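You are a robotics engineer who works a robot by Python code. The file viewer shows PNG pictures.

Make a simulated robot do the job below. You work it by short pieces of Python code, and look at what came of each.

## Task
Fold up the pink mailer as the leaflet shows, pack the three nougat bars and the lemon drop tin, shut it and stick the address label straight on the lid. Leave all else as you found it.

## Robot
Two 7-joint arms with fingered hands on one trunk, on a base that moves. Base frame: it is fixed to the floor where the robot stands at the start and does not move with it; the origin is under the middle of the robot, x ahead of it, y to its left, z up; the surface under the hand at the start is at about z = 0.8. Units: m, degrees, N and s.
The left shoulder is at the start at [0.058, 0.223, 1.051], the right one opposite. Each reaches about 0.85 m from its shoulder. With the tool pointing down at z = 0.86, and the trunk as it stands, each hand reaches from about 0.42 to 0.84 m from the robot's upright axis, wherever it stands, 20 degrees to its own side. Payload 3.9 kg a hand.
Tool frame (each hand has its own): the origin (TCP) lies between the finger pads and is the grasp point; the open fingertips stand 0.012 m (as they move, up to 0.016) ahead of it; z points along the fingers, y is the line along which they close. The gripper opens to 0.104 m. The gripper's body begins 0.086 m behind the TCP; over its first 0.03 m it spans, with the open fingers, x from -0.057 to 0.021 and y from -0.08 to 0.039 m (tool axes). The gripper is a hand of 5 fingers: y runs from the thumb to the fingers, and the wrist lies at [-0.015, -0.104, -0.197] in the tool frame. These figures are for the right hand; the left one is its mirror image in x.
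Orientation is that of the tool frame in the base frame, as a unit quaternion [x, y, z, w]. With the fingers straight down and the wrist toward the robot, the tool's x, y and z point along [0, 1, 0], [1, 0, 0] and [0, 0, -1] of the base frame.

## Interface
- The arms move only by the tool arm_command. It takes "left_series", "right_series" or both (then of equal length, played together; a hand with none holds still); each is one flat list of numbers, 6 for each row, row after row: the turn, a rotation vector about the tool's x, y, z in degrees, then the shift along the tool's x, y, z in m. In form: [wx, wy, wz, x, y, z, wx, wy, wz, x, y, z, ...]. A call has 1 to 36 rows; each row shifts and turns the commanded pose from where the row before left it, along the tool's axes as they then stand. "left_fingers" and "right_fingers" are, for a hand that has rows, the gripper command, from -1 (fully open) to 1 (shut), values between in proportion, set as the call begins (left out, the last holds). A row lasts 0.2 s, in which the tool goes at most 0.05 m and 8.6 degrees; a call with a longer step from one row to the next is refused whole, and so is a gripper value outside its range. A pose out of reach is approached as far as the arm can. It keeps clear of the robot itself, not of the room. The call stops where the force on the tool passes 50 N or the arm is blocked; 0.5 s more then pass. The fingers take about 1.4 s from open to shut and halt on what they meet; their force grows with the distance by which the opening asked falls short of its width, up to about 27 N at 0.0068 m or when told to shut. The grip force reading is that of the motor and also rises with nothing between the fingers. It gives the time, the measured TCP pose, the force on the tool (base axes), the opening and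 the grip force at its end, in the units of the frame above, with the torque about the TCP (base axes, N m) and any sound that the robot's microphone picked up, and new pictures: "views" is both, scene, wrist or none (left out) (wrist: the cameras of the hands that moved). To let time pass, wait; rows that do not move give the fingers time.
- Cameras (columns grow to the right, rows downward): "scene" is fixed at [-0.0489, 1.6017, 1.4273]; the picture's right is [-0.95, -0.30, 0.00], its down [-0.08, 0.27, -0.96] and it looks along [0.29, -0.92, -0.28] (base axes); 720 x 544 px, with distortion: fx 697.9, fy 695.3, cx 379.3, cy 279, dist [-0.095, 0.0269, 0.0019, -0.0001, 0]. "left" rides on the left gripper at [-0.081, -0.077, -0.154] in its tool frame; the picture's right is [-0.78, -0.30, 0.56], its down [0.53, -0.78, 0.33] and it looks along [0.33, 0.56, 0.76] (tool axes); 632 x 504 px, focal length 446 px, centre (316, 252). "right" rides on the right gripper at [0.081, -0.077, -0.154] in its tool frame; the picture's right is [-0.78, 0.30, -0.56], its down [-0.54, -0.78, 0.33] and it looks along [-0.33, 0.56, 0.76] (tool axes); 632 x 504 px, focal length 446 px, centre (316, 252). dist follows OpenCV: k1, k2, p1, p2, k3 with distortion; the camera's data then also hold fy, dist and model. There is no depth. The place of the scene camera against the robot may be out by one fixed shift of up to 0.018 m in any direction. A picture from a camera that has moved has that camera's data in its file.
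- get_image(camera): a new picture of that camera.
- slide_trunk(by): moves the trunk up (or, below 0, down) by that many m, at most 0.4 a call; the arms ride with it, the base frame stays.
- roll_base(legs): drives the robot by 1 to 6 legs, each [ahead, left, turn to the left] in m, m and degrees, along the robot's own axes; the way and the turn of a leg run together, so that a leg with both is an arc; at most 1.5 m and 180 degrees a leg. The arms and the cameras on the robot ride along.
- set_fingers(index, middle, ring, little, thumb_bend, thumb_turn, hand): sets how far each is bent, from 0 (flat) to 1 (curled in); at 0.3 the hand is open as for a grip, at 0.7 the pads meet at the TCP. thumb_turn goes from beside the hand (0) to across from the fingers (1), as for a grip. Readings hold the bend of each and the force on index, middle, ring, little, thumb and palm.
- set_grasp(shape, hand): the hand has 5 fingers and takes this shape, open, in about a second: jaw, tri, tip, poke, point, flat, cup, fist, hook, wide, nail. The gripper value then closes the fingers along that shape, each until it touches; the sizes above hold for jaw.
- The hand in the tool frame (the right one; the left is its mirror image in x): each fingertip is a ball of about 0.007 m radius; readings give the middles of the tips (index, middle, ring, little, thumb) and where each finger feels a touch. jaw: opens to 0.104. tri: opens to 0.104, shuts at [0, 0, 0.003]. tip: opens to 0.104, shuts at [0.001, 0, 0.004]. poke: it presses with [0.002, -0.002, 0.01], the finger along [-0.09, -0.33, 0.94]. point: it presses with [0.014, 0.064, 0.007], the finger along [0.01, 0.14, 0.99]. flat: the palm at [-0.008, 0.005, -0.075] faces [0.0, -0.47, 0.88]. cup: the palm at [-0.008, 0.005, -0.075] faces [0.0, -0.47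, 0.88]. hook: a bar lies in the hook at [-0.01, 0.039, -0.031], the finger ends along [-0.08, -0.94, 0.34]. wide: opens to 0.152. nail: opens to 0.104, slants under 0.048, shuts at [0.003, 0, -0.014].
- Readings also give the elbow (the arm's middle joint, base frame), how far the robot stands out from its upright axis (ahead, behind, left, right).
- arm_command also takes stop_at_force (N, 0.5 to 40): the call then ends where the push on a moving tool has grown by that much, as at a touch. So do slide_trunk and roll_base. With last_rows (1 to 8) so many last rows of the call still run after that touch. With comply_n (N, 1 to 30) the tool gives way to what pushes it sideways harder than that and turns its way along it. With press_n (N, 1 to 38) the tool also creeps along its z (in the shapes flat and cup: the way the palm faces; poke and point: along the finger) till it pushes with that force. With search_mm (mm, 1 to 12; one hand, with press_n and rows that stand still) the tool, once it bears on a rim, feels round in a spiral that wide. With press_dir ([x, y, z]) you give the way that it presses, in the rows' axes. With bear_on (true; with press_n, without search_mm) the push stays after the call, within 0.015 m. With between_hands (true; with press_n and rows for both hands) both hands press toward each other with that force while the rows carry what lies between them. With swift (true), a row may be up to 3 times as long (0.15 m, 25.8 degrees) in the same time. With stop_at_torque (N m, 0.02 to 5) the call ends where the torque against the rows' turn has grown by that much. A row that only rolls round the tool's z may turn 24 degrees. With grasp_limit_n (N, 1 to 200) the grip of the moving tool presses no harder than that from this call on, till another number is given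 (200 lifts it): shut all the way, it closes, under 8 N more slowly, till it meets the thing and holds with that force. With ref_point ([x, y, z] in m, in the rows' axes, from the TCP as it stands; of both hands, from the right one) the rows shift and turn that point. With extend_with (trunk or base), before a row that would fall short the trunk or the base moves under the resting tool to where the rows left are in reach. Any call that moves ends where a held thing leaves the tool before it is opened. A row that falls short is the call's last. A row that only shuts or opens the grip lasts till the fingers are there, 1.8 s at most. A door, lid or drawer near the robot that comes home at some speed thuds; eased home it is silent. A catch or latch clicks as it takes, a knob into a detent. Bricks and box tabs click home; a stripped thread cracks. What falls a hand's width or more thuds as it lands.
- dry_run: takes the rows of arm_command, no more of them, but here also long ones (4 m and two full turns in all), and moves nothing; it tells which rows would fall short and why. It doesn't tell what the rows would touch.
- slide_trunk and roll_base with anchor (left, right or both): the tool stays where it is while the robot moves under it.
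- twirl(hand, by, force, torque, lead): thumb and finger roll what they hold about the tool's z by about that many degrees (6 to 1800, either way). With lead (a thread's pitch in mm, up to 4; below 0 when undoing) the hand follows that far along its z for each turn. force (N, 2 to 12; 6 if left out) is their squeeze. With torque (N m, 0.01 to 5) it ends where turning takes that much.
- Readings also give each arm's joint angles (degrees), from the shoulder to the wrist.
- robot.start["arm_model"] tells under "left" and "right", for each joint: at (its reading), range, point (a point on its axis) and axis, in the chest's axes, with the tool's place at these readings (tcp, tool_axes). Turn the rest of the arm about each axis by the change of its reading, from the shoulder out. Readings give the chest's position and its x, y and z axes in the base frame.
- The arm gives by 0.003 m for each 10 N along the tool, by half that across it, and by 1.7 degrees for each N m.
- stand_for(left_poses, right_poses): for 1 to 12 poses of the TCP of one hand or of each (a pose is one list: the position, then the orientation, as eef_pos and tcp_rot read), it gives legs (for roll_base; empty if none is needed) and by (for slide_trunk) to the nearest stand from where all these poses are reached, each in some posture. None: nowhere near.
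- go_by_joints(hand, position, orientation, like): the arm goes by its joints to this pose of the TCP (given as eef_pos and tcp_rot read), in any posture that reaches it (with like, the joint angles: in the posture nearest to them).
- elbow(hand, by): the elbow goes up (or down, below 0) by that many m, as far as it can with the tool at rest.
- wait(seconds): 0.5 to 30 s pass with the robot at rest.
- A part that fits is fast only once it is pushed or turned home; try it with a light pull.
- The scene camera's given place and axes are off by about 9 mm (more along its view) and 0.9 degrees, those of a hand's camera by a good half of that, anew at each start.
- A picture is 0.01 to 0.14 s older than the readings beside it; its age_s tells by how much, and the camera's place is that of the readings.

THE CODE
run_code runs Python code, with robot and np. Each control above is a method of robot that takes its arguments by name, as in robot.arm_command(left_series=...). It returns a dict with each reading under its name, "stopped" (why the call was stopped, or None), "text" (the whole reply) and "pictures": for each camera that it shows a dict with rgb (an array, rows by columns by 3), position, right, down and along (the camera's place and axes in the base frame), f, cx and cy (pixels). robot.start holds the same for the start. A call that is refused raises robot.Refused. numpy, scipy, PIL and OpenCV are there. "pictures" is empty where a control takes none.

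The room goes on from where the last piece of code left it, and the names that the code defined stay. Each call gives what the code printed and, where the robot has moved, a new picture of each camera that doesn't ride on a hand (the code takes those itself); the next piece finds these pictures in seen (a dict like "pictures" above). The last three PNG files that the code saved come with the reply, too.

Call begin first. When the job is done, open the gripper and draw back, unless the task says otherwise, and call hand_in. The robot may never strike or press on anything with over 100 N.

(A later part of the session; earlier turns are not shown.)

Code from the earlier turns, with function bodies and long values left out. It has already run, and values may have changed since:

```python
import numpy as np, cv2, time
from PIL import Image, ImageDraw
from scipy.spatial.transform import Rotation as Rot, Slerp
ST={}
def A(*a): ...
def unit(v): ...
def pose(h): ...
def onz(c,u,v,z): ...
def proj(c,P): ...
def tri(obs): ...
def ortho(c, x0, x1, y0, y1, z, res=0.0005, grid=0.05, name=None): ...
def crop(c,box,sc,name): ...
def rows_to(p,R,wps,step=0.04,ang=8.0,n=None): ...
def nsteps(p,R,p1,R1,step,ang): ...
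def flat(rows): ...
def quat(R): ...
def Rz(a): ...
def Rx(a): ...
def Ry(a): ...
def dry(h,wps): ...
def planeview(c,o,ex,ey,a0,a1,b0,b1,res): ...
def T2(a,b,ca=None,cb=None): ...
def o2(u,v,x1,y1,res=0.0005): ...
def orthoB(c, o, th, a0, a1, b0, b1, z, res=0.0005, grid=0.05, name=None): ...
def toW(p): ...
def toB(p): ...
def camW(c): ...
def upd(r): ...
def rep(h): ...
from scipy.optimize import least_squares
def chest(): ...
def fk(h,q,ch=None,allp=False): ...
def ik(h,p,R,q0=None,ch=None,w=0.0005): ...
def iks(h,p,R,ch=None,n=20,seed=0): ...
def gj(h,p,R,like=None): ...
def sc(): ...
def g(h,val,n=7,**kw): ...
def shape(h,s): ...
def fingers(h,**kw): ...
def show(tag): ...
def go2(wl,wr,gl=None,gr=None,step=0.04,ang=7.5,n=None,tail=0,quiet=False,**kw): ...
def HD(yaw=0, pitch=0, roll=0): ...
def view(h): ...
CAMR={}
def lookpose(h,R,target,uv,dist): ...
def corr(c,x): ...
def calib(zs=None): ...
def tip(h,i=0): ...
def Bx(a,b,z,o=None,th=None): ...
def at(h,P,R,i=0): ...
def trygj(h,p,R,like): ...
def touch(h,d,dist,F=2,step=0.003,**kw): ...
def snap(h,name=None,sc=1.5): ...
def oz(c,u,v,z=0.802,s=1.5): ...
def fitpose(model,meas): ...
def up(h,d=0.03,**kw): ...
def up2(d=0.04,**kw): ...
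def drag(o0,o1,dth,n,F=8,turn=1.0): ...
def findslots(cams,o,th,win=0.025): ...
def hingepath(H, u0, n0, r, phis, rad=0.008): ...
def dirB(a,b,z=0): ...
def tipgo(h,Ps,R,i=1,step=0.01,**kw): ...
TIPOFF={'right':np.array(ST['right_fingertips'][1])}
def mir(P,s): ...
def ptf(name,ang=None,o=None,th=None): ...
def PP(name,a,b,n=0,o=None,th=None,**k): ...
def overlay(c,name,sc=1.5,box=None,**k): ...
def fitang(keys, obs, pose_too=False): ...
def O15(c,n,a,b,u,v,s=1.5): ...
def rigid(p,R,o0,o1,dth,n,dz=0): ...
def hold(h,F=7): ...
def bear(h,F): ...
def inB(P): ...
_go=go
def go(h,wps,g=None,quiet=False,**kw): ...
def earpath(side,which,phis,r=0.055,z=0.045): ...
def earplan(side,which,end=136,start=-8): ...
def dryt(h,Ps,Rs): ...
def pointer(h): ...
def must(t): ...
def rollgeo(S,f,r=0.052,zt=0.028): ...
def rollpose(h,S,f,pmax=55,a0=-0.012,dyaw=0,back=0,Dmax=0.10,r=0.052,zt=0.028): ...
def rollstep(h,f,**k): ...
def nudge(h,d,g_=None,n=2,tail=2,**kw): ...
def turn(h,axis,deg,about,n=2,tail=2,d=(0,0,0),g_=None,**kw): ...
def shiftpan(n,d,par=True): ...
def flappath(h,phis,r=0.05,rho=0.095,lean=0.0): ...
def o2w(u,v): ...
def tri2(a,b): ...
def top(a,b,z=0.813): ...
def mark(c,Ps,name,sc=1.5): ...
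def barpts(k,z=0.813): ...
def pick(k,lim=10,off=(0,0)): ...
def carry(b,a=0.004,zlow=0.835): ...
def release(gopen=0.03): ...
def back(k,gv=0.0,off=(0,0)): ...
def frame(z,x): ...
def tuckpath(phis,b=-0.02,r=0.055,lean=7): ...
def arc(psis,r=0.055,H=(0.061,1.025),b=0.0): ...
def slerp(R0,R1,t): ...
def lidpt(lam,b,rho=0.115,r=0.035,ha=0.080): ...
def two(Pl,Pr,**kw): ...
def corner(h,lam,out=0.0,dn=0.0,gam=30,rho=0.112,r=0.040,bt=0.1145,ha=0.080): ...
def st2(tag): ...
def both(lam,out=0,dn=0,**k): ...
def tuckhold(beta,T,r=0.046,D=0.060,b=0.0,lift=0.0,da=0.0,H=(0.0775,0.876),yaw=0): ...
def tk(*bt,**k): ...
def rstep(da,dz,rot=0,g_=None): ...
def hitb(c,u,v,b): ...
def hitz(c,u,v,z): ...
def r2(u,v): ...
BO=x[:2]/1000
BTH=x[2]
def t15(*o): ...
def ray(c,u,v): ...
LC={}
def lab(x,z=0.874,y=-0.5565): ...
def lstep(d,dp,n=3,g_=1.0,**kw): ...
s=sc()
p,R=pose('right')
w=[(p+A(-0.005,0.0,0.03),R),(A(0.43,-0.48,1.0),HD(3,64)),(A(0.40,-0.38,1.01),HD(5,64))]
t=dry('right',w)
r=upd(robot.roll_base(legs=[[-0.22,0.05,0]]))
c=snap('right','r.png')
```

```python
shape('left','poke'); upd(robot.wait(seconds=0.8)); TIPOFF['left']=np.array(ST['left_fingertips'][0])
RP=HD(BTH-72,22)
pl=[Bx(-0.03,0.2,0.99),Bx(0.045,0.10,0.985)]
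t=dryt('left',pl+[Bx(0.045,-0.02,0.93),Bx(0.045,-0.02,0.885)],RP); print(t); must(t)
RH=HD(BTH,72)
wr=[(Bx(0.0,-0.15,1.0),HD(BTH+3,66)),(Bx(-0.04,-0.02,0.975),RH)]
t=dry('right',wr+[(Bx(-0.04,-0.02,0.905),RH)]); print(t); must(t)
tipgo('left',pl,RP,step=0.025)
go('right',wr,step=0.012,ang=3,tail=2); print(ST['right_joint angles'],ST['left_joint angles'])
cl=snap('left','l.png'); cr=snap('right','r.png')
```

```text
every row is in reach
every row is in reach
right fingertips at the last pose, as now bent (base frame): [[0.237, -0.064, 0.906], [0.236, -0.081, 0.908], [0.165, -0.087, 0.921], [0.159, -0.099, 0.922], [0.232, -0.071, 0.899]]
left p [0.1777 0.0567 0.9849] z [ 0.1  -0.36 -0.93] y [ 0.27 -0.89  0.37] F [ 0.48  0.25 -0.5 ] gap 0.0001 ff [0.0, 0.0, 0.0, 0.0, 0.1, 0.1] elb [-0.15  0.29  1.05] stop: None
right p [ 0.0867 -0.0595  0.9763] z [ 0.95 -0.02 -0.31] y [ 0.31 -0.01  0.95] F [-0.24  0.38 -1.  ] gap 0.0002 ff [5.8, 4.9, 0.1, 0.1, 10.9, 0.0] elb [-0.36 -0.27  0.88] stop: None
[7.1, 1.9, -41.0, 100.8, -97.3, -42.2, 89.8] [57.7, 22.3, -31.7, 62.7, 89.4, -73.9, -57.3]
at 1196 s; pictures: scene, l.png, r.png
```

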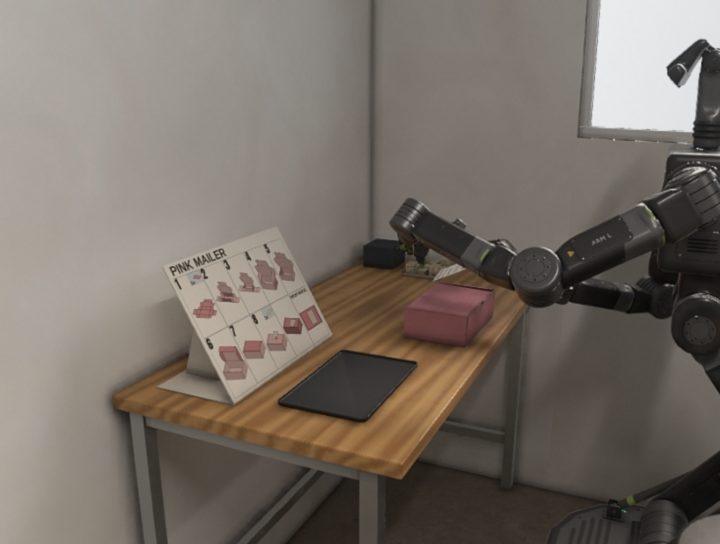

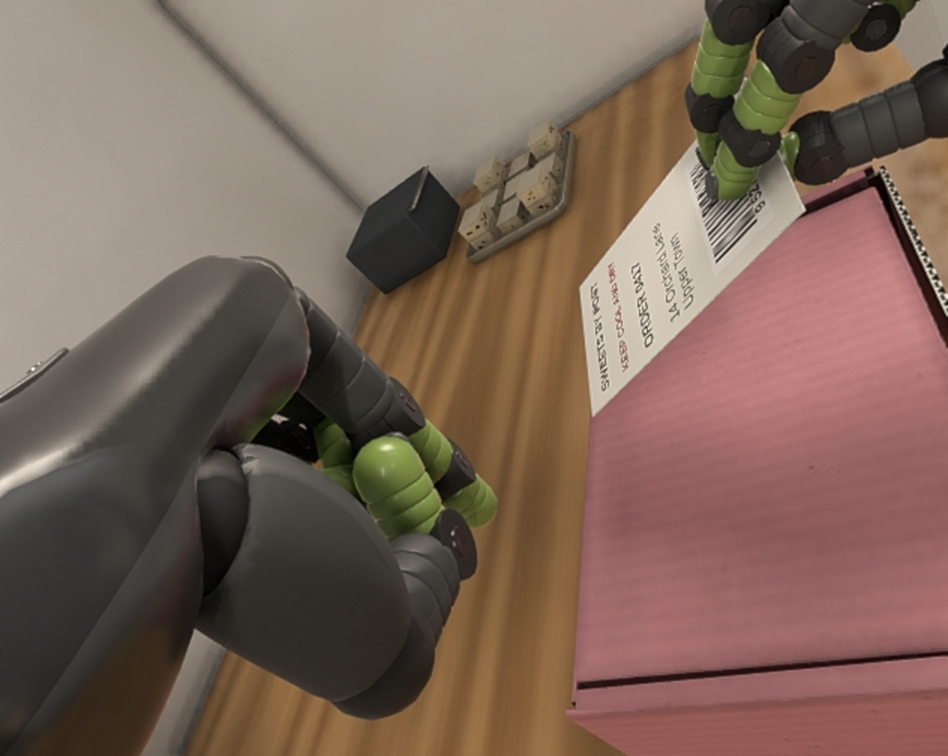

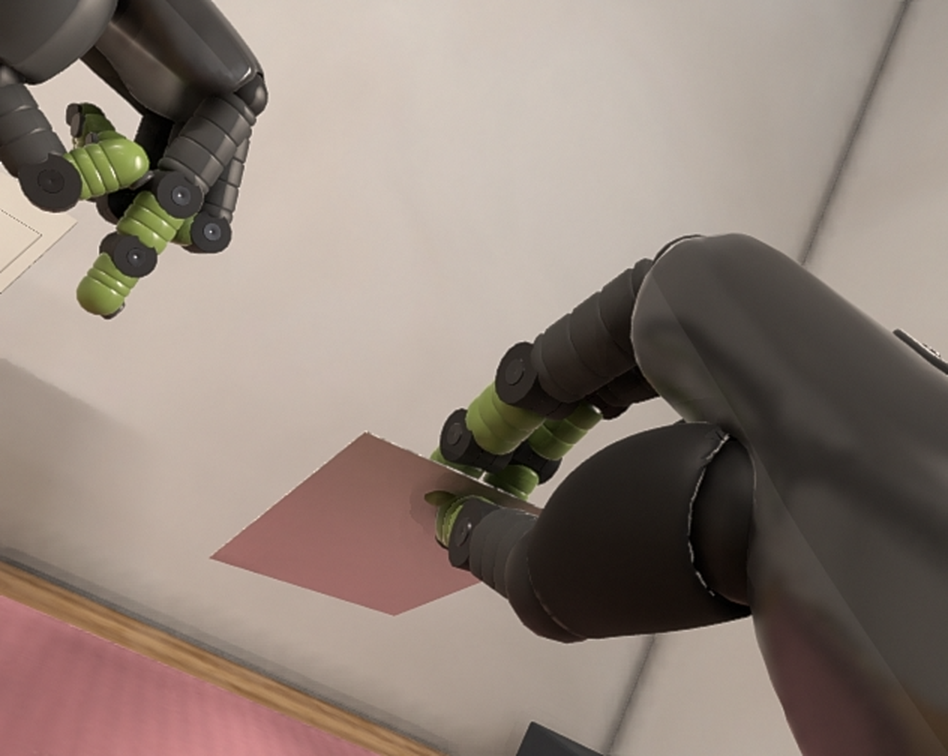

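```python
LW,LL=0.0775,0.115
LM={'NL':A(-LL/2,LW/2,0),'NR':A(-LL/2,-LW/2,0),'FL':A(LL/2,LW/2,0),'FR':A(LL/2,-LW/2,0)}
def px(u,v): return A(u/1.5-0.5+0.5/1.5,v/1.5-0.5+0.5/1.5)
def fitlabel(obs,c0,slope=20):
    def f(x):
        R=Rot.from_rotvec(x[3:]).as_matrix(); return np.concatenate([proj(c,x[:3]+R@LM[n])-px(u,v) for c,n,u,v in obs])
    s=least_squares(f,np.r_[c0,0,np.radians(slope),0]); R=Rot.from_rotvec(s.x[3:]).as_matrix()
    print('res',s.fun.round(1)); print('yaw,slope,roll',Rot.from_matrix(Rz(-BTH)@R).as_euler('ZYX',degrees=True).round(2),{n:inB(s.x[:3]+R@LM[n]) for n in LM})
    return s.x[:3],R
for n,a,b in (('NL',(805,209),(365,433)),('FL',(593,416),(210,557)),('FR',(579,288),(395,615))):
    r=t15((cl,*a),(cr,*b)); print(n,inB(r[0]),r[1])
Lc,LR=fitlabel([(cl,'NL',805,209),(cr,'NL',365,433),(cl,'FL',593,416),(cr,'FL',210,557),(cl,'FR',579,288),(cr,'FR',395,615)],Bx(0,-0.02,0.955))
p,R=pose('right'); Lt=R.T@(Lc-p); LRt=R.T@LR; print(Lt,LRt)
Rv=HD(BTH-80,12); pv=lookpose('left',Rv,Bx(0,0,0.877),(470,280),0.38); print(inB(pv))
t=dry('left',[(pv,Rv)]); print(t.split('\n')[0]); must(t)
go('left',(pv,Rv),step=0.025,tail=2); cv=snap('left'); overlay(cv,'l.png')
orthoB(cv,BO,BTH,-0.11,0.11,-0.15,0.15,0.878,res=0.0003,grid=0.05,name='o0.png')
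```

```text
NL [-0.0539  0.0214  0.1722] [[0.1, 0.6], [0.6, -0.3]]
FL [0.0486 0.022  0.122 ] [[-0.0, -0.3], [-0.3, 0.1]]
FR [ 0.0545 -0.0536  0.1321] [[0.0, -0.2], [-0.3, 0.1]]
res [ 0.4  0.5  0.7 -0.3 -0.8  0.5 -1.   0.1 -0.4 -0.7  0.7  0.6]
yaw,slope,roll [ 0.42 26.05 -8.56] {'NL': array([-0.054 ,  0.0214,  0.1722]), 'NR': array([-0.0484, -0.0552,  0.1826]), 'FL': array([0.0493, 0.0222, 0.1217]), 'FR': array([ 0.0549, -0.0544,  0.1321])}
[ 0.0012 -0.009   0.0468] [[ 0.0065  0.9884  0.1516]
 [-0.1382 -0.1492  0.9791]
 [ 0.9904 -0.0273  0.1356]]
[0.0257 0.1137 0.2514]
every row is in reach
left p [0.1586 0.0686 1.0512] z [ 0.03 -0.2  -0.98] y [ 0.15 -0.97  0.21] F [ 0.22 -0.18  0.5 ] gap 0.0001 ff [0.1, 0.1, 0.0, 0.1, 0.1, 0.0] elb [-0.12  0.29  1.11] stop: None
at 1198 s; pictures: scene, l.png, o0.png
```

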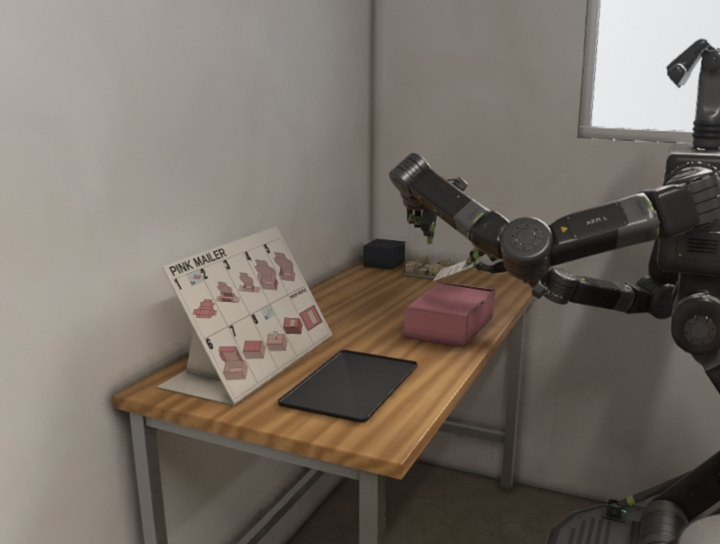

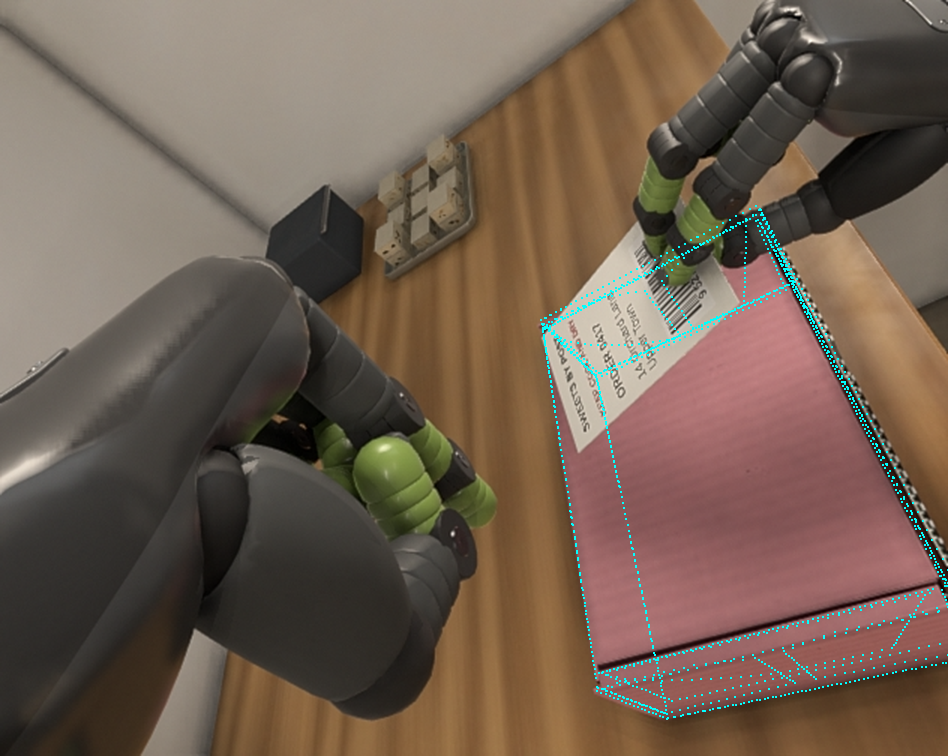

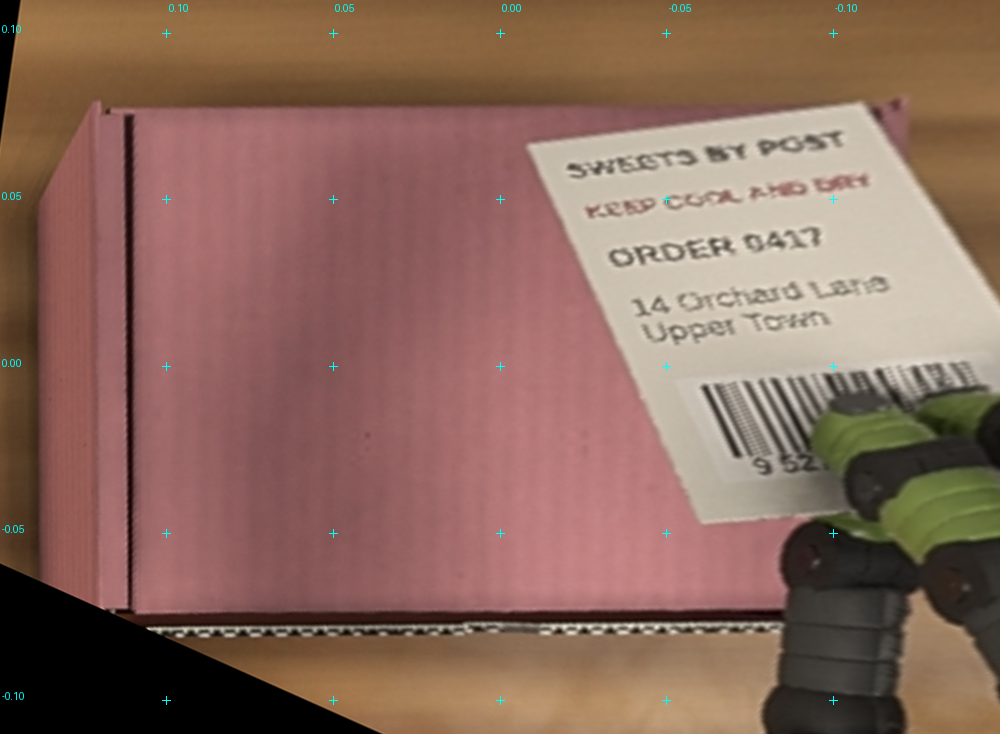

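```python
Hh=cv2.getPerspectiveTransform(np.float32([(232,9),(309,54),(255,169),(170,125)]),np.float32([(0.078,-0.122),(-0.078,-0.122),(-0.078,0.122),(0.078,0.122)]))
q_=cv2.perspectiveTransform(np.float32([[(225,46),(285,83),(267,117),(208,82)]]),Hh)[0]; print(q_,q_.mean(0))
AC,BC=0.002,-0.021
def labpose(slope,zfar,da=0,db=0):
    RLab=Rz(BTH)@Rot.from_euler('y',slope,degrees=True).as_matrix()
    C=Bx(AC+LL/2+da,BC+db,zfar)-RLab@A(LL/2,0,0)
    Rh=RLab@LRt.T; return C-Rh@Lt,Rh
w=[labpose(21,0.91),labpose(21,0.886)]
t=dry('right',w+[labpose(21,0.877)]); print(t); must(t)
tipgo('left',Bx(0.04,0.085,0.955),HD(BTH-80,22),step=0.02)
go('right',w[0],step=0.008,ang=2); go('right',w[1],step=0.004,tail=2); print(inB(tip('right',4)),ST['right_joint angles'])
cl=snap('left','l.png'); cr=snap('right','r.png')
```

```text
[[ 0.0593 -0.0522]
 [-0.0613 -0.047 ]
 [-0.0585  0.0273]
 [ 0.0565  0.0226]] [-0.001  -0.0123]
every row is in reach
right fingertips at the last pose, as now bent (base frame): [[0.239, -0.066, 0.919], [0.236, -0.084, 0.919], [0.165, -0.088, 0.924], [0.157, -0.098, 0.923], [0.235, -0.074, 0.911]]
left p [0.1664 0.0441 0.9574] z [ 0.06 -0.37 -0.93] y [ 0.14 -0.92  0.37] F [0.11 0.82 1.3 ] gap 0.0001 ff [0.0, 0.0, 0.1, 0.0, 0.0, 0.0] elb [-0.14  0.27  1.05] stop: None
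right p [ 0.0909 -0.0647  0.9497] z [ 0.97 -0.04 -0.23] y [ 0.22 -0.15  0.96] F [ 0.22 -0.18  0.2 ] gap 0.0002 ff [6.3, 4.9, 0.1, 0.0, 11.1, 0.0] elb [-0.34 -0.28  0.89] stop: None
right p [ 0.0901 -0.065   0.926 ] z [ 0.97 -0.05 -0.23] y [ 0.22 -0.15  0.96] F [ 0.04 -0.4   0.2 ] gap 0.0002 ff [6.2, 4.7, 0.0, 0.0, 10.9, 0.0] elb [-0.33 -0.28  0.89] stop: None
[-0.0365 -0.0232  0.1194] [11.3, 3.0, -48.0, 85.3, -108.3, -59.6, 113.6]
at 1203 s; pictures: scene, l.png, r.png
```

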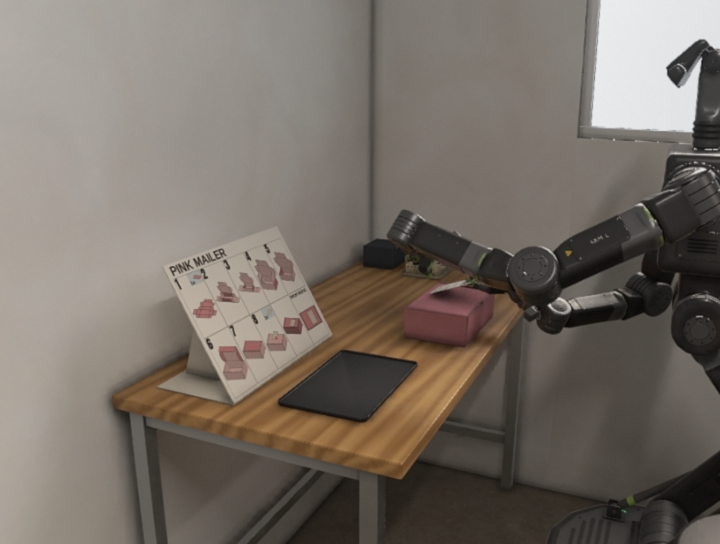

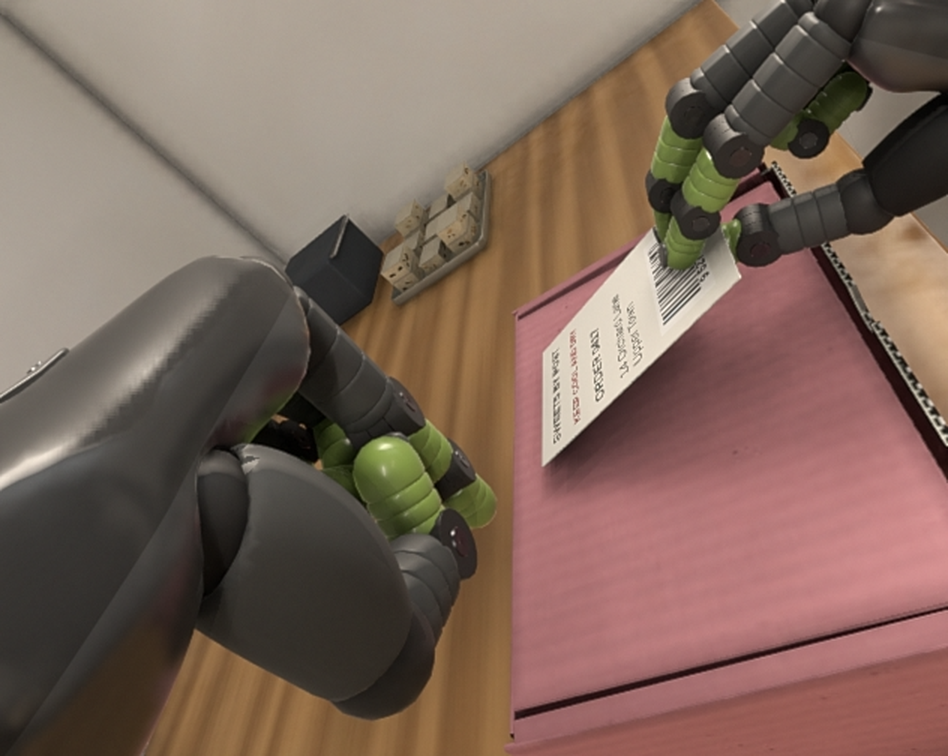

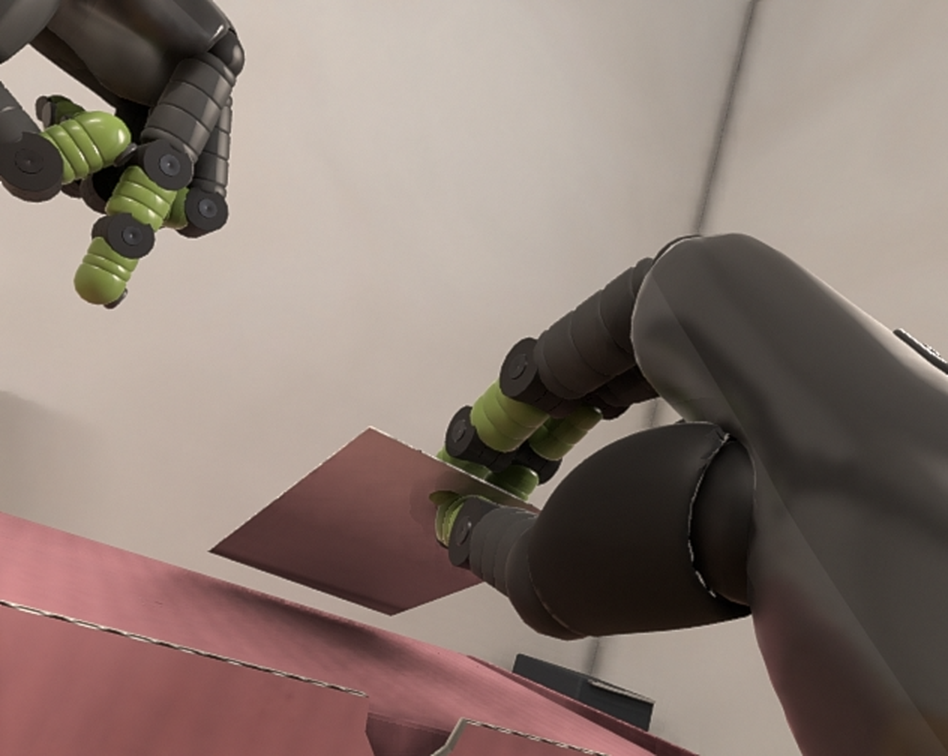

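```python
Lc,LR=fitlabel([(cl,'NL',741,277),(cr,'NL',370,427),(cl,'FL',543,467),(cr,'FL',209,551),(cl,'FR',543,352),(cr,'FR',396,614)],Bx(0,-0.02,0.90))
Rq=HD(5,22); pq=lookpose('left',Rq,A(0.41,0.19,0.855),(450,230),0.33); print(pq,pq+Rq@CAMR['left'][0])
w=[(A(0.17,0.17,0.98),HD(-45,22)),(pq,Rq)]
t=dry('left',w); print(t); must(t)
go('left',w,step=0.025,tail=3); cq=snap('left','l.png')
```

```text
res [ 1.5  2.9  2.2 -1.6 -0.8  2.5  1.4  0.3 -1.1  1.   1.   0.6]
yaw,slope,roll [-0.07 20.82  0.96] {'NL': array([-0.0507,  0.017 ,  0.127 ]), 'NR': array([-0.0513, -0.0604,  0.1257]), 'FL': array([0.0568, 0.0169, 0.0861]), 'FR': array([ 0.0562, -0.0606,  0.0849])}
[0.2788 0.2362 0.9467] [0.1575 0.1437 1.0624]
every row is in reach
left fingertips at the last pose, as now bent (base frame): [[0.457, 0.201, 0.944], [0.435, 0.213, 0.989], [0.43, 0.229, 0.995], [0.425, 0.241, 1.001], [0.438, 0.198, 0.984]]
left p [0.2804 0.2351 0.9472] z [ 0.38  0.03 -0.93] y [0.92 0.08 0.38] F [ 0.42 -0.15  0.6 ] gap 0.0001 ff [0.0, 0.0, 0.0, 0.0, 0.1, 0.0] elb [-0.18  0.3   1.02] stop: None
at 1206 s; pictures: scene, l.png
```

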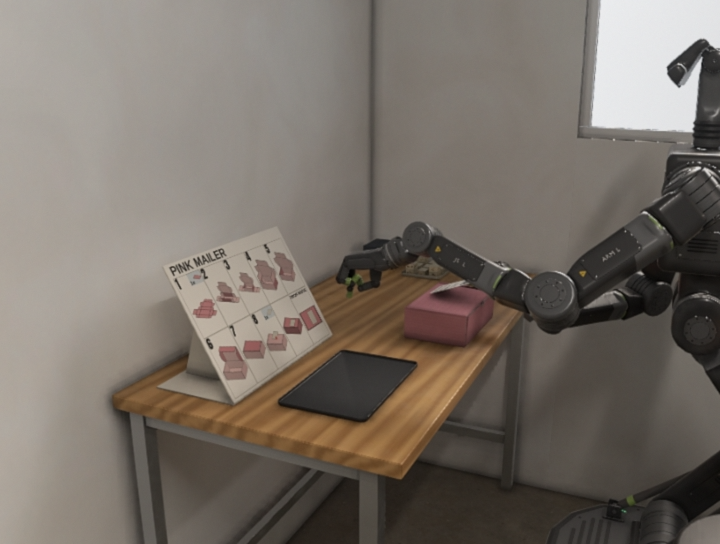

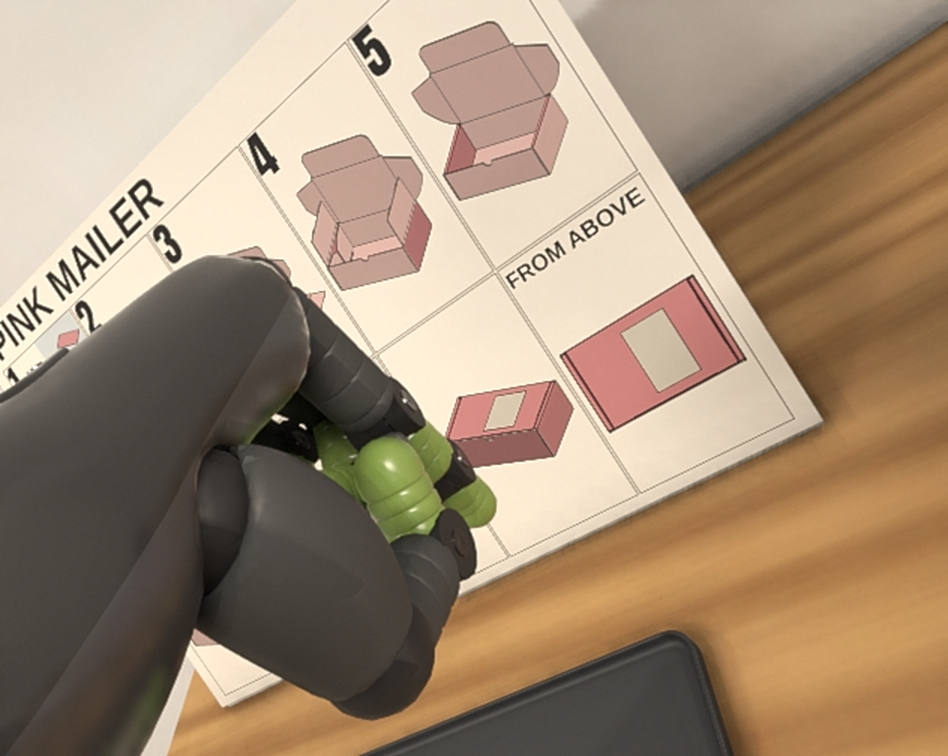

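```python
src=np.float32([px(559,355),px(695,275),px(746,360),px(611,432)])
S_=3000; dst=np.float32([(100,100),(100+0.244*S_,100),(100+0.244*S_,100+0.156*S_),(100,100+0.156*S_)])
Hh=cv2.getPerspectiveTransform(src,dst)
im=cv2.warpPerspective(cq['rgb'],Hh,(int(0.244*S_)+200,int(0.156*S_)+200),flags=cv2.INTER_CUBIC)
Image.fromarray(im).save('o0.png')
f=im.astype(float); pink=(f[...,0]-f[...,1]>35)
ys,xs=np.where(pink); print('pink',xs.min(),xs.max(),ys.min(),ys.max())
row=f[334]; d=row[:,0]-row[:,1]; ii=np.where(d[200:750]<45)[0]+200; print('label cols',ii.min(),ii.max(),'b',-((ii.min()+ii.max())/2-466)/S_,(ii.max()-ii.min())/S_)
col=f[:,int(ii.mean())]; d=col[:,0]-col[:,1]; jj=np.where(d[125:545]<45)[0]+125; print('label rows',jj.min(),jj.max(),'a',-((jj.min()+jj.max())/2-334)/S_,(jj.max()-jj.min())/S_)
```

```text
pink 0 830 91 560
label cols 404 635 b -0.017833333333333333 0.077
label rows 153 503 a 0.002 0.11666666666666667
at 1206 s; pictures: o0.png
```

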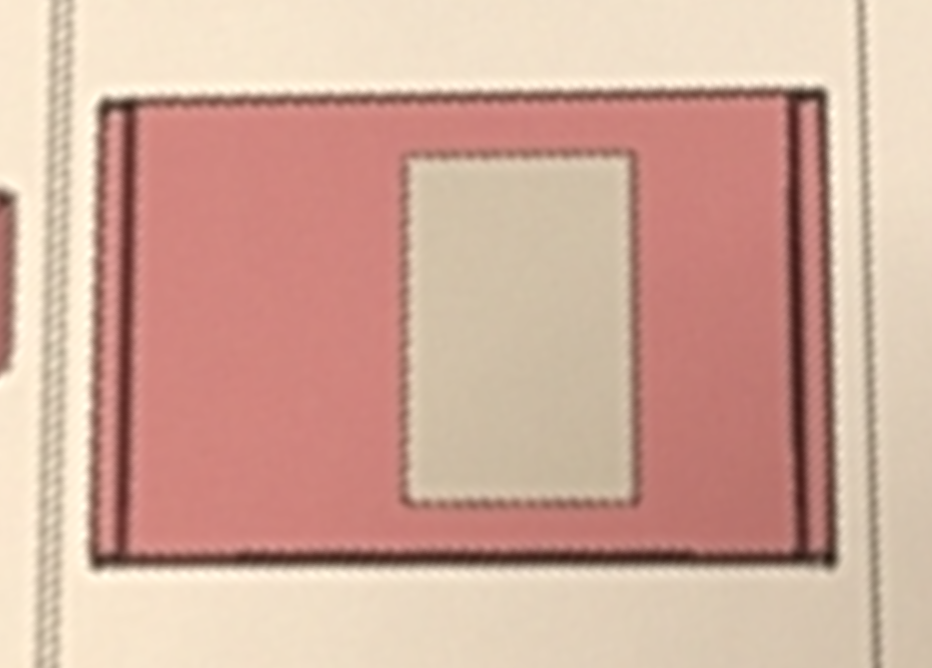

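```python
RP=HD(BTH-80,22)
w=[(A(0.19,0.17,0.98),HD(-45,22)),(Bx(0.04,0.085,0.955)-RP@TIPOFF['left'],RP)]
must(dry('left',w)); go('left',w,step=0.025)
BC=-0.0195
p,R=pose('right'); Lt=R.T@(Lc-p); LRt=R.T@LR
go('right',labpose(20,0.882),step=0.002,ang=1,tail=3)
cl=snap('left','l.png'); cr=snap('right','r.png')
```

```text
left p [0.1714 0.0416 0.9565] z [ 0.06 -0.37 -0.93] y [ 0.15 -0.92  0.38] F [ 0.98 -0.7   1.2 ] gap 0.0001 ff [0.0, 0.1, 0.0, 0.0, 0.0, 0.1] elb [-0.13  0.27  1.06] stop: None
right p [ 0.0916 -0.0618  0.9187] z [ 0.98 -0.05 -0.21] y [ 0.2  -0.14  0.97] F [-0.61  0.03  0.1 ] gap 0.0002 ff [5.8, 5.0, 0.0, 0.0, 10.6, 0.0] elb [-0.32 -0.28  0.89] stop: None
at 1211 s; pictures: scene, l.png, r.png
```

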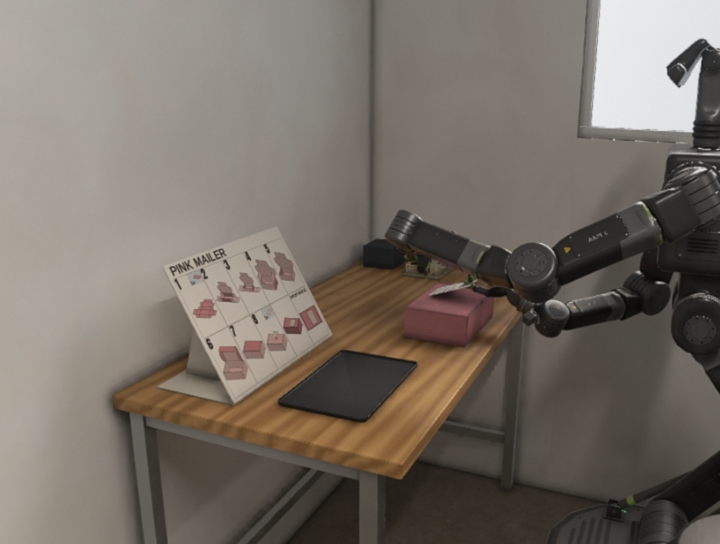

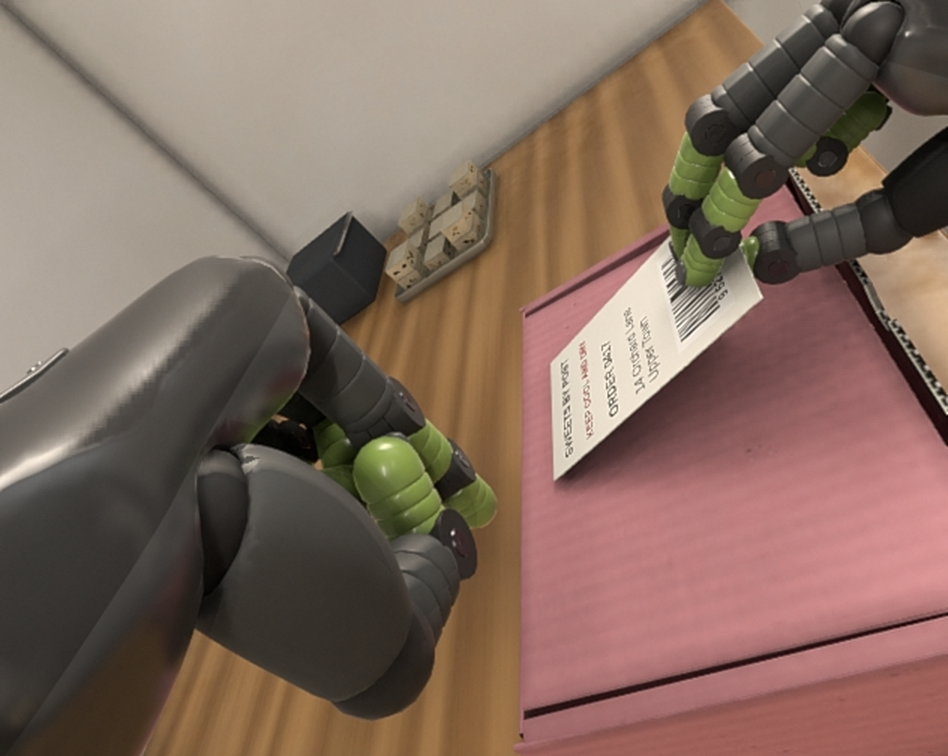

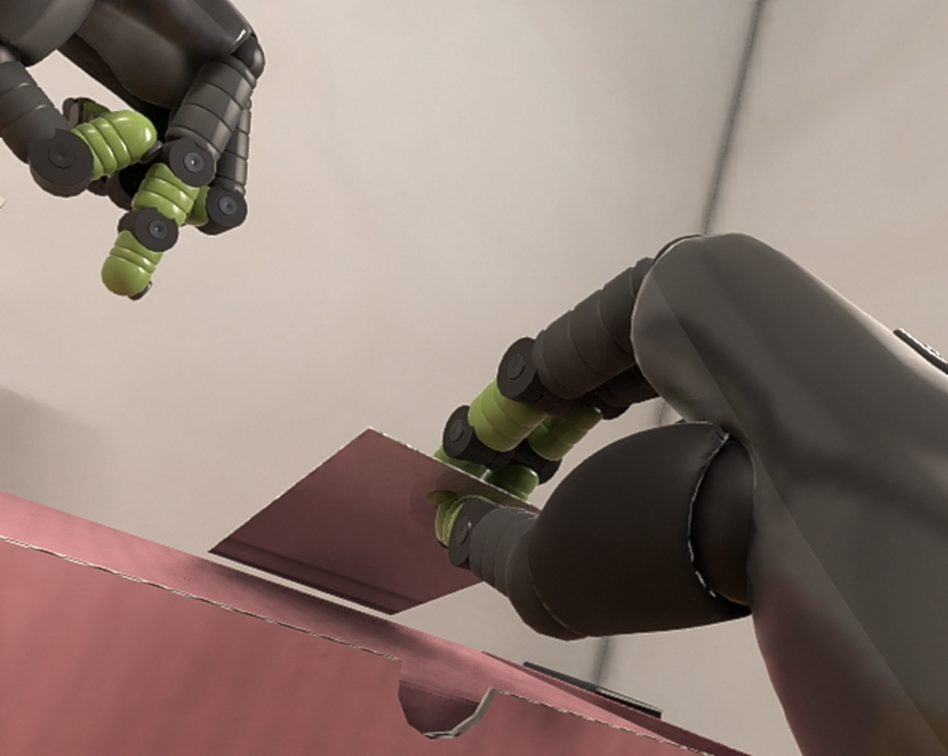

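```python
Lc,LR=fitlabel([(cl,'NL',764,297),(cr,'NL',370,427),(cl,'FL',555,481),(cr,'FL',208,552),(cl,'FR',551,363),(cr,'FR',394,614)],Bx(0,-0.02,0.90))
for z in (0.877,):
    P=[inB(onz(cl,*px(u,v),z)) for u,v in ((522,322),(522,520),(522,705))]; print('back edge',P, np.degrees(np.arctan2(P[0][0]-P[2][0],P[2][1]-P[0][1])))
    P=[inB(onz(cl,*px(u,v),z)) for u,v in ((527,712),(940,611))]; print('left edge',P)
    P=[inB(onz(cl,*px(u,v),z)) for u,v in ((527,317),(640,259))]; print('right edge',P)
    P=[inB(onz(cl,*px(u,v),z)) for u,v in ((840,268),(945,445))]; print('front edge',P)
print([inB(onz(cl,*px(u,v),0.881)) for u,v in ((555,481),(551,363))])
```

```text
res [ 0.6  0.   0.2 -0.3 -0.6  0.6 -0.4  0.1 -1.1 -0.7  0.3  1. ]
yaw,slope,roll [ 0.33 20.07  0.07] {'NL': array([-0.0497,  0.0201,  0.1197]), 'NR': array([-0.0492, -0.0574,  0.1196]), 'FL': array([0.0584, 0.0207, 0.0803]), 'FR': array([ 0.0588, -0.0568,  0.0802])}
back edge [array([ 0.0796, -0.1099,  0.076 ]), array([0.0782, 0.0298, 0.076 ]), array([0.0774, 0.107 , 0.076 ])] 0.561584058799802
left edge [array([0.0753, 0.1097, 0.076 ]), array([-0.0533,  0.1095,  0.076 ])]
right edge [array([ 0.076 , -0.1119,  0.076 ]), array([ 0.0027, -0.1059,  0.076 ])]
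front edge [array([-0.0741, -0.028 ,  0.076 ]), array([-0.0735,  0.0636,  0.076 ])]
[array([0.0581, 0.0202, 0.08  ]), array([ 0.058 , -0.0556,  0.08  ])]
at 1211 s; pictures: none, as the robot has not moved
```

```python
def heard(): return [l for l in ST['text'].split('\n') if 'heard' in l]
p,R=pose('right')
r=upd(robot.arm_command(right_series=flat([[0,0,0]+list(R.T@dirB(0.0003,-0.0003,-0.0018))]*3+[[0]*6]*2))); rep('right'); print(heard())
path=[Bx(0.046,0.02,0.925),Bx(0.046,-0.0185,0.905)]
must(dryt('left',path+[Bx(0.046,-0.0185,0.885)],RP))
tipgo('left',path,RP,step=0.012,tail=2)
cl=snap('left','l.png'); cr=snap('right','r.png'); print(inB(tip('left',0)))
```

```text
right p [ 0.0931 -0.064   0.9149] z [ 0.98 -0.05 -0.21] y [ 0.2  -0.14  0.97] F [-0.32 -0.74  0.4 ] gap 0.0002 ff [6.5, 4.4, 0.0, 0.0, 10.7, 0.0] elb [-0.33 -0.28  0.89] stop: None
[]
left p [ 0.1753 -0.0597  0.9059] z [ 0.05 -0.36 -0.93] y [ 0.14 -0.92  0.37] F [-0.28  0.67 -0.5 ] gap 0.0001 ff [0.1, 0.1, 0.0, 0.0, 0.0, 0.0] elb [-0.13  0.2   1.05] stop: None
[ 0.0461 -0.017   0.1021]
at 1214 s; pictures: scene, l.png, r.png
```

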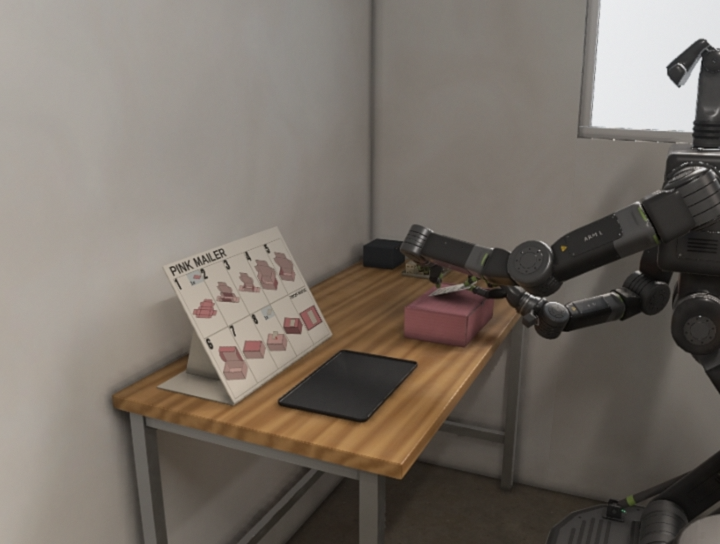

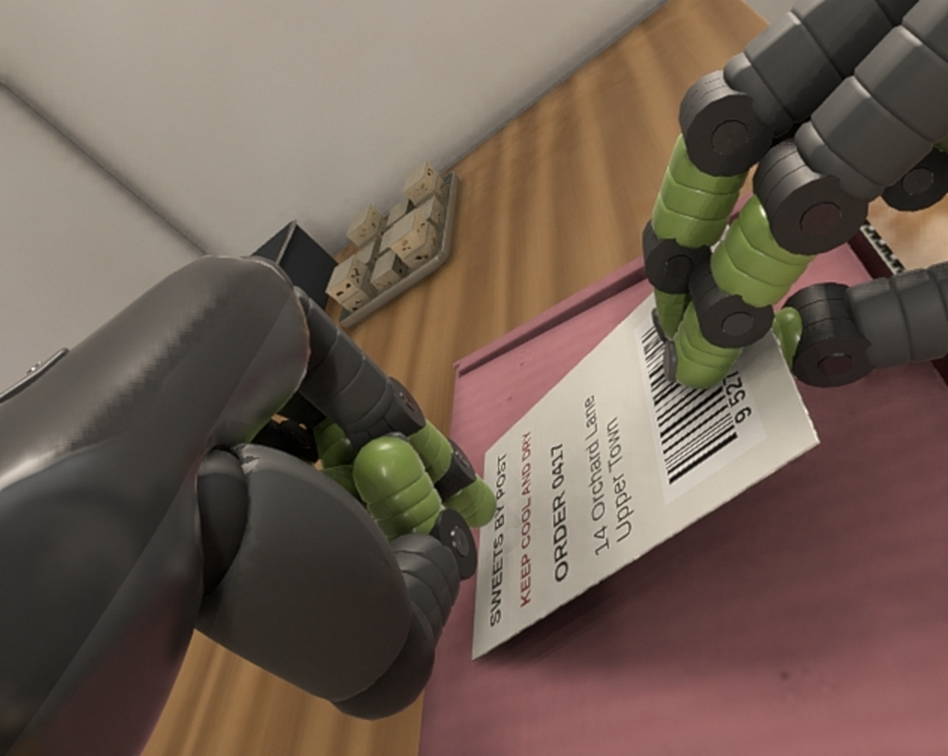

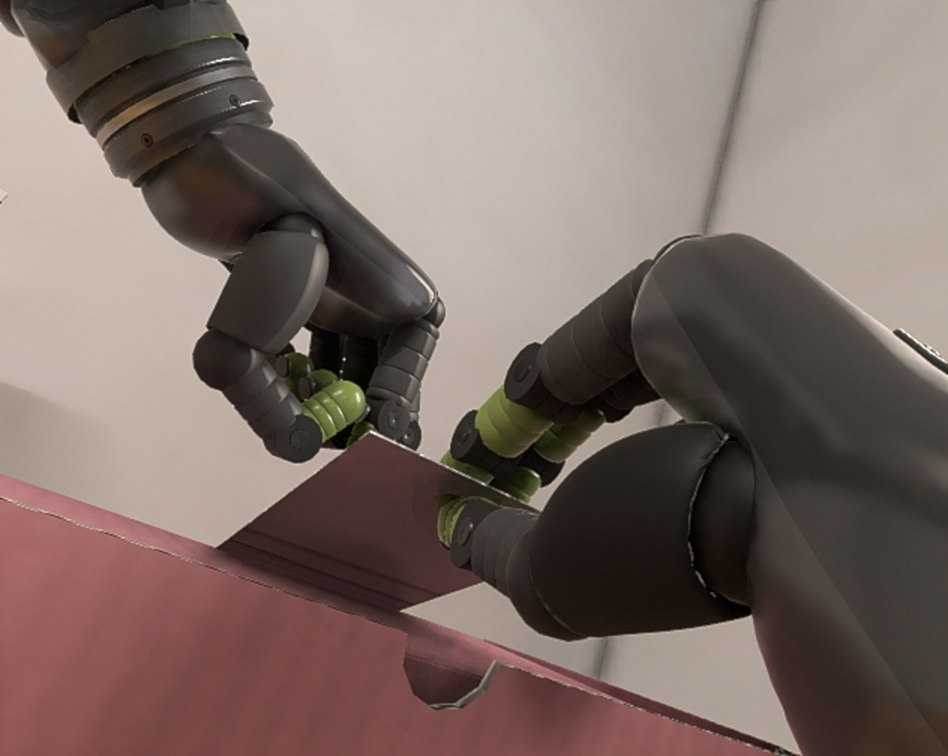

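```python
Lc,LR=fitlabel([(cl,'NL',820,441),(cr,'NL',372,431),(cl,'FL',472,659),(cr,'FL',216,548),(cl,'FR',485,452),(cr,'FR',400,610)],Bx(0,-0.02,0.90))
yaw=Rot.from_matrix(Rz(-BTH)@LR).as_euler('ZYX',degrees=True)[0]
if abs(yaw-0.3)<1.2:
    p,R=pose('left')
    for i in range(12):
        d=0.008 if i==0 else 0.0015
        r=upd(robot.arm_command(left_series=flat([[0,0,0]+list(R.T@A(0,0,-d)),[0]*6,[0]*6])))
        print(inB(tip('left',0)),ST['left_finger forces'][0],ST['right_finger forces'],heard())
        if ST['left_finger forces'][0]>2: break
    cl=snap('left','l.png'); cr=snap('right','r.png')
```

```text
res [ 0.3 -0.2  0.1 -0.2 -0.7  1.4  0.   0.2 -0.9 -0.9  0.8  1.3]
yaw,slope,roll [-0.44 18.6   0.07] {'NL': array([-0.0465,  0.0184,  0.1151]), 'NR': array([-0.0471, -0.0591,  0.115 ]), 'FL': array([0.0625, 0.0176, 0.0784]), 'FR': array([ 0.0619, -0.0599,  0.0783])}
[ 0.0472 -0.016   0.0949] 0.1 [7.0, 4.2, 0.0, 0.0, 10.8, 0.0] []
[ 0.0461 -0.0168  0.0924] 0.0 [6.9, 4.0, 0.0, 0.1, 10.9, 0.1] []
[ 0.0461 -0.017   0.0919] 0.1 [6.9, 4.0, 0.0, 0.1, 10.9, 0.0] []
[ 0.0465 -0.0157  0.0899] 2.2 [6.9, 4.0, 0.0, 0.0, 11.0, 0.0] []
at 1217 s; pictures: scene, l.png, r.png
```

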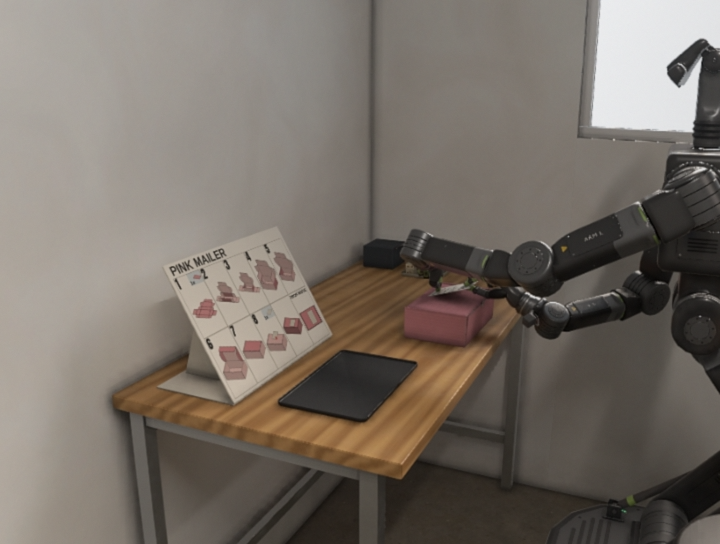

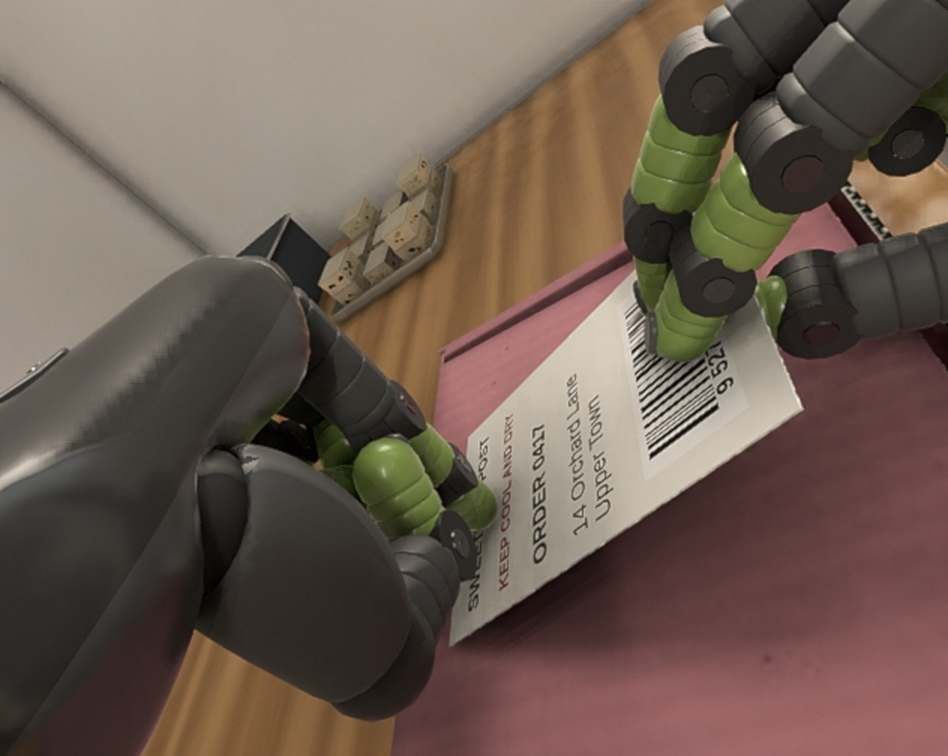

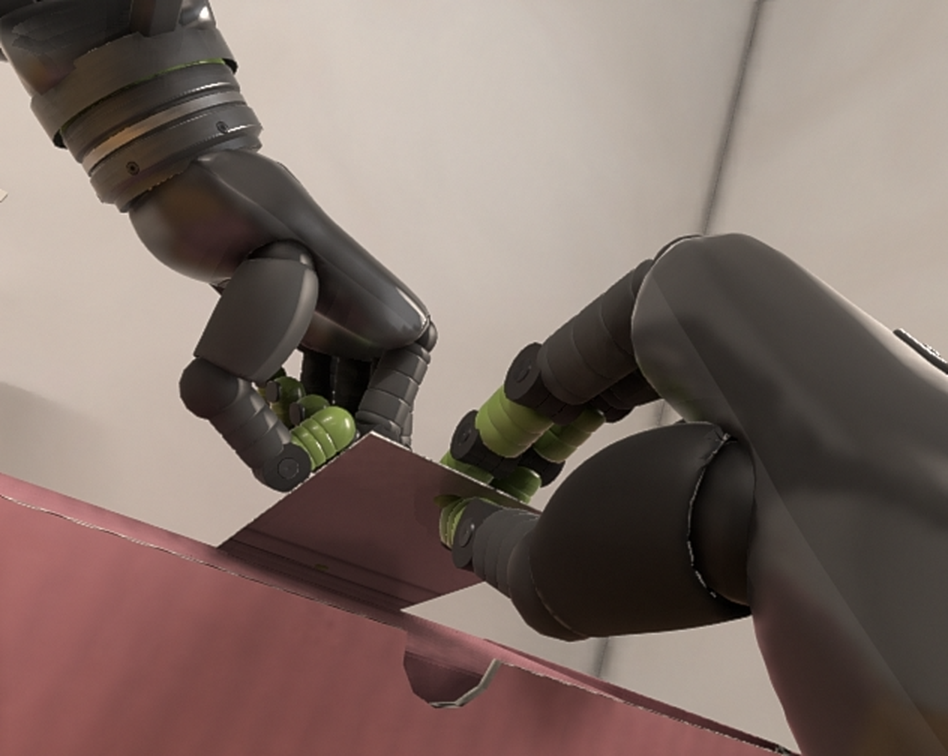

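```python
bear('left',4); print(ST['left_finger forces'],heard())
fingers('right',index=0.52,middle=0.52); print(ST['right_finger forces'],ST['right_fingertips'],ST['left_finger forces'][0],heard())
cl=snap('left','o0.png')
def rmove(da,dz,dp,n=3):
    th=tip('right',4); p,R=pose('right'); Q=Rot.from_rotvec(dirB(0,-1,0)*np.radians(dp)).as_matrix()
    r=_go('right',(th+Q@(p-th)+dirB(da,0,dz),Q@R),n=[n],tail=1,quiet=True)
    print('th',inB(tip('right',4)),'pitch',np.degrees(np.arcsin(pose('right')[1][2,1])).round(1),ST['right_ft_force'],ST['right_finger forces'],'L',ST['left_finger forces'][0],inB(tip('left',0)),heard(),r['stopped'] or '')
for i in range(3): rmove(-0.0015,-0.0055,-6.5)
cl=snap('left','l.png'); cr=snap('right','r.png')
```

```text
left p [ 0.1772 -0.0591  0.894 ] z [ 0.05 -0.37 -0.93] y [ 0.14 -0.92  0.37] F [-0.42  1.06  3.7 ] gap 0.0001 ff [3.2, 0.0, 0.1, 0.1, 0.0, 0.0] elb [-0.12  0.2   1.05] stop: None
[3.2, 0.0, 0.1, 0.1, 0.0, 0.0] []
[0.1, 0.0, 0.0, 0.1, 0.7, 0.0] [[0.0082, 0.0161, 0.0055], [-0.0084, 0.0205, 0.0025], [-0.0242, -0.0033, -0.0663], [-0.037, -0.0046, -0.0712], [-0.0021, -0.0066, 0.0013]] 4.5 []
th [-0.0352 -0.0237  0.0993] pitch 70.0 [ 0.56  0.36 -1.1 ] [0.0, 0.0, 0.0, 0.0, 0.8, 0.1] L 5.1 [ 0.0456 -0.0187  0.0908] [] 
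th [-0.0373 -0.022   0.0929] pitch 63.9 [-0.44 -0.55 -1.  ] [0.0, 0.1, 0.1, 0.0, 0.5, 0.1] L 4.0 [ 0.0464 -0.0193  0.0903] [] 
th [-0.0387 -0.0215  0.0905] pitch 57.8 [-0.35 -1.35 -1.5 ] [0.0, 0.0, 0.0, 0.1, 0.7, 0.0] L 4.2 [ 0.0443 -0.0174  0.0891] []
at 1225 s; pictures: scene, o0.png, l.png, r.png
```

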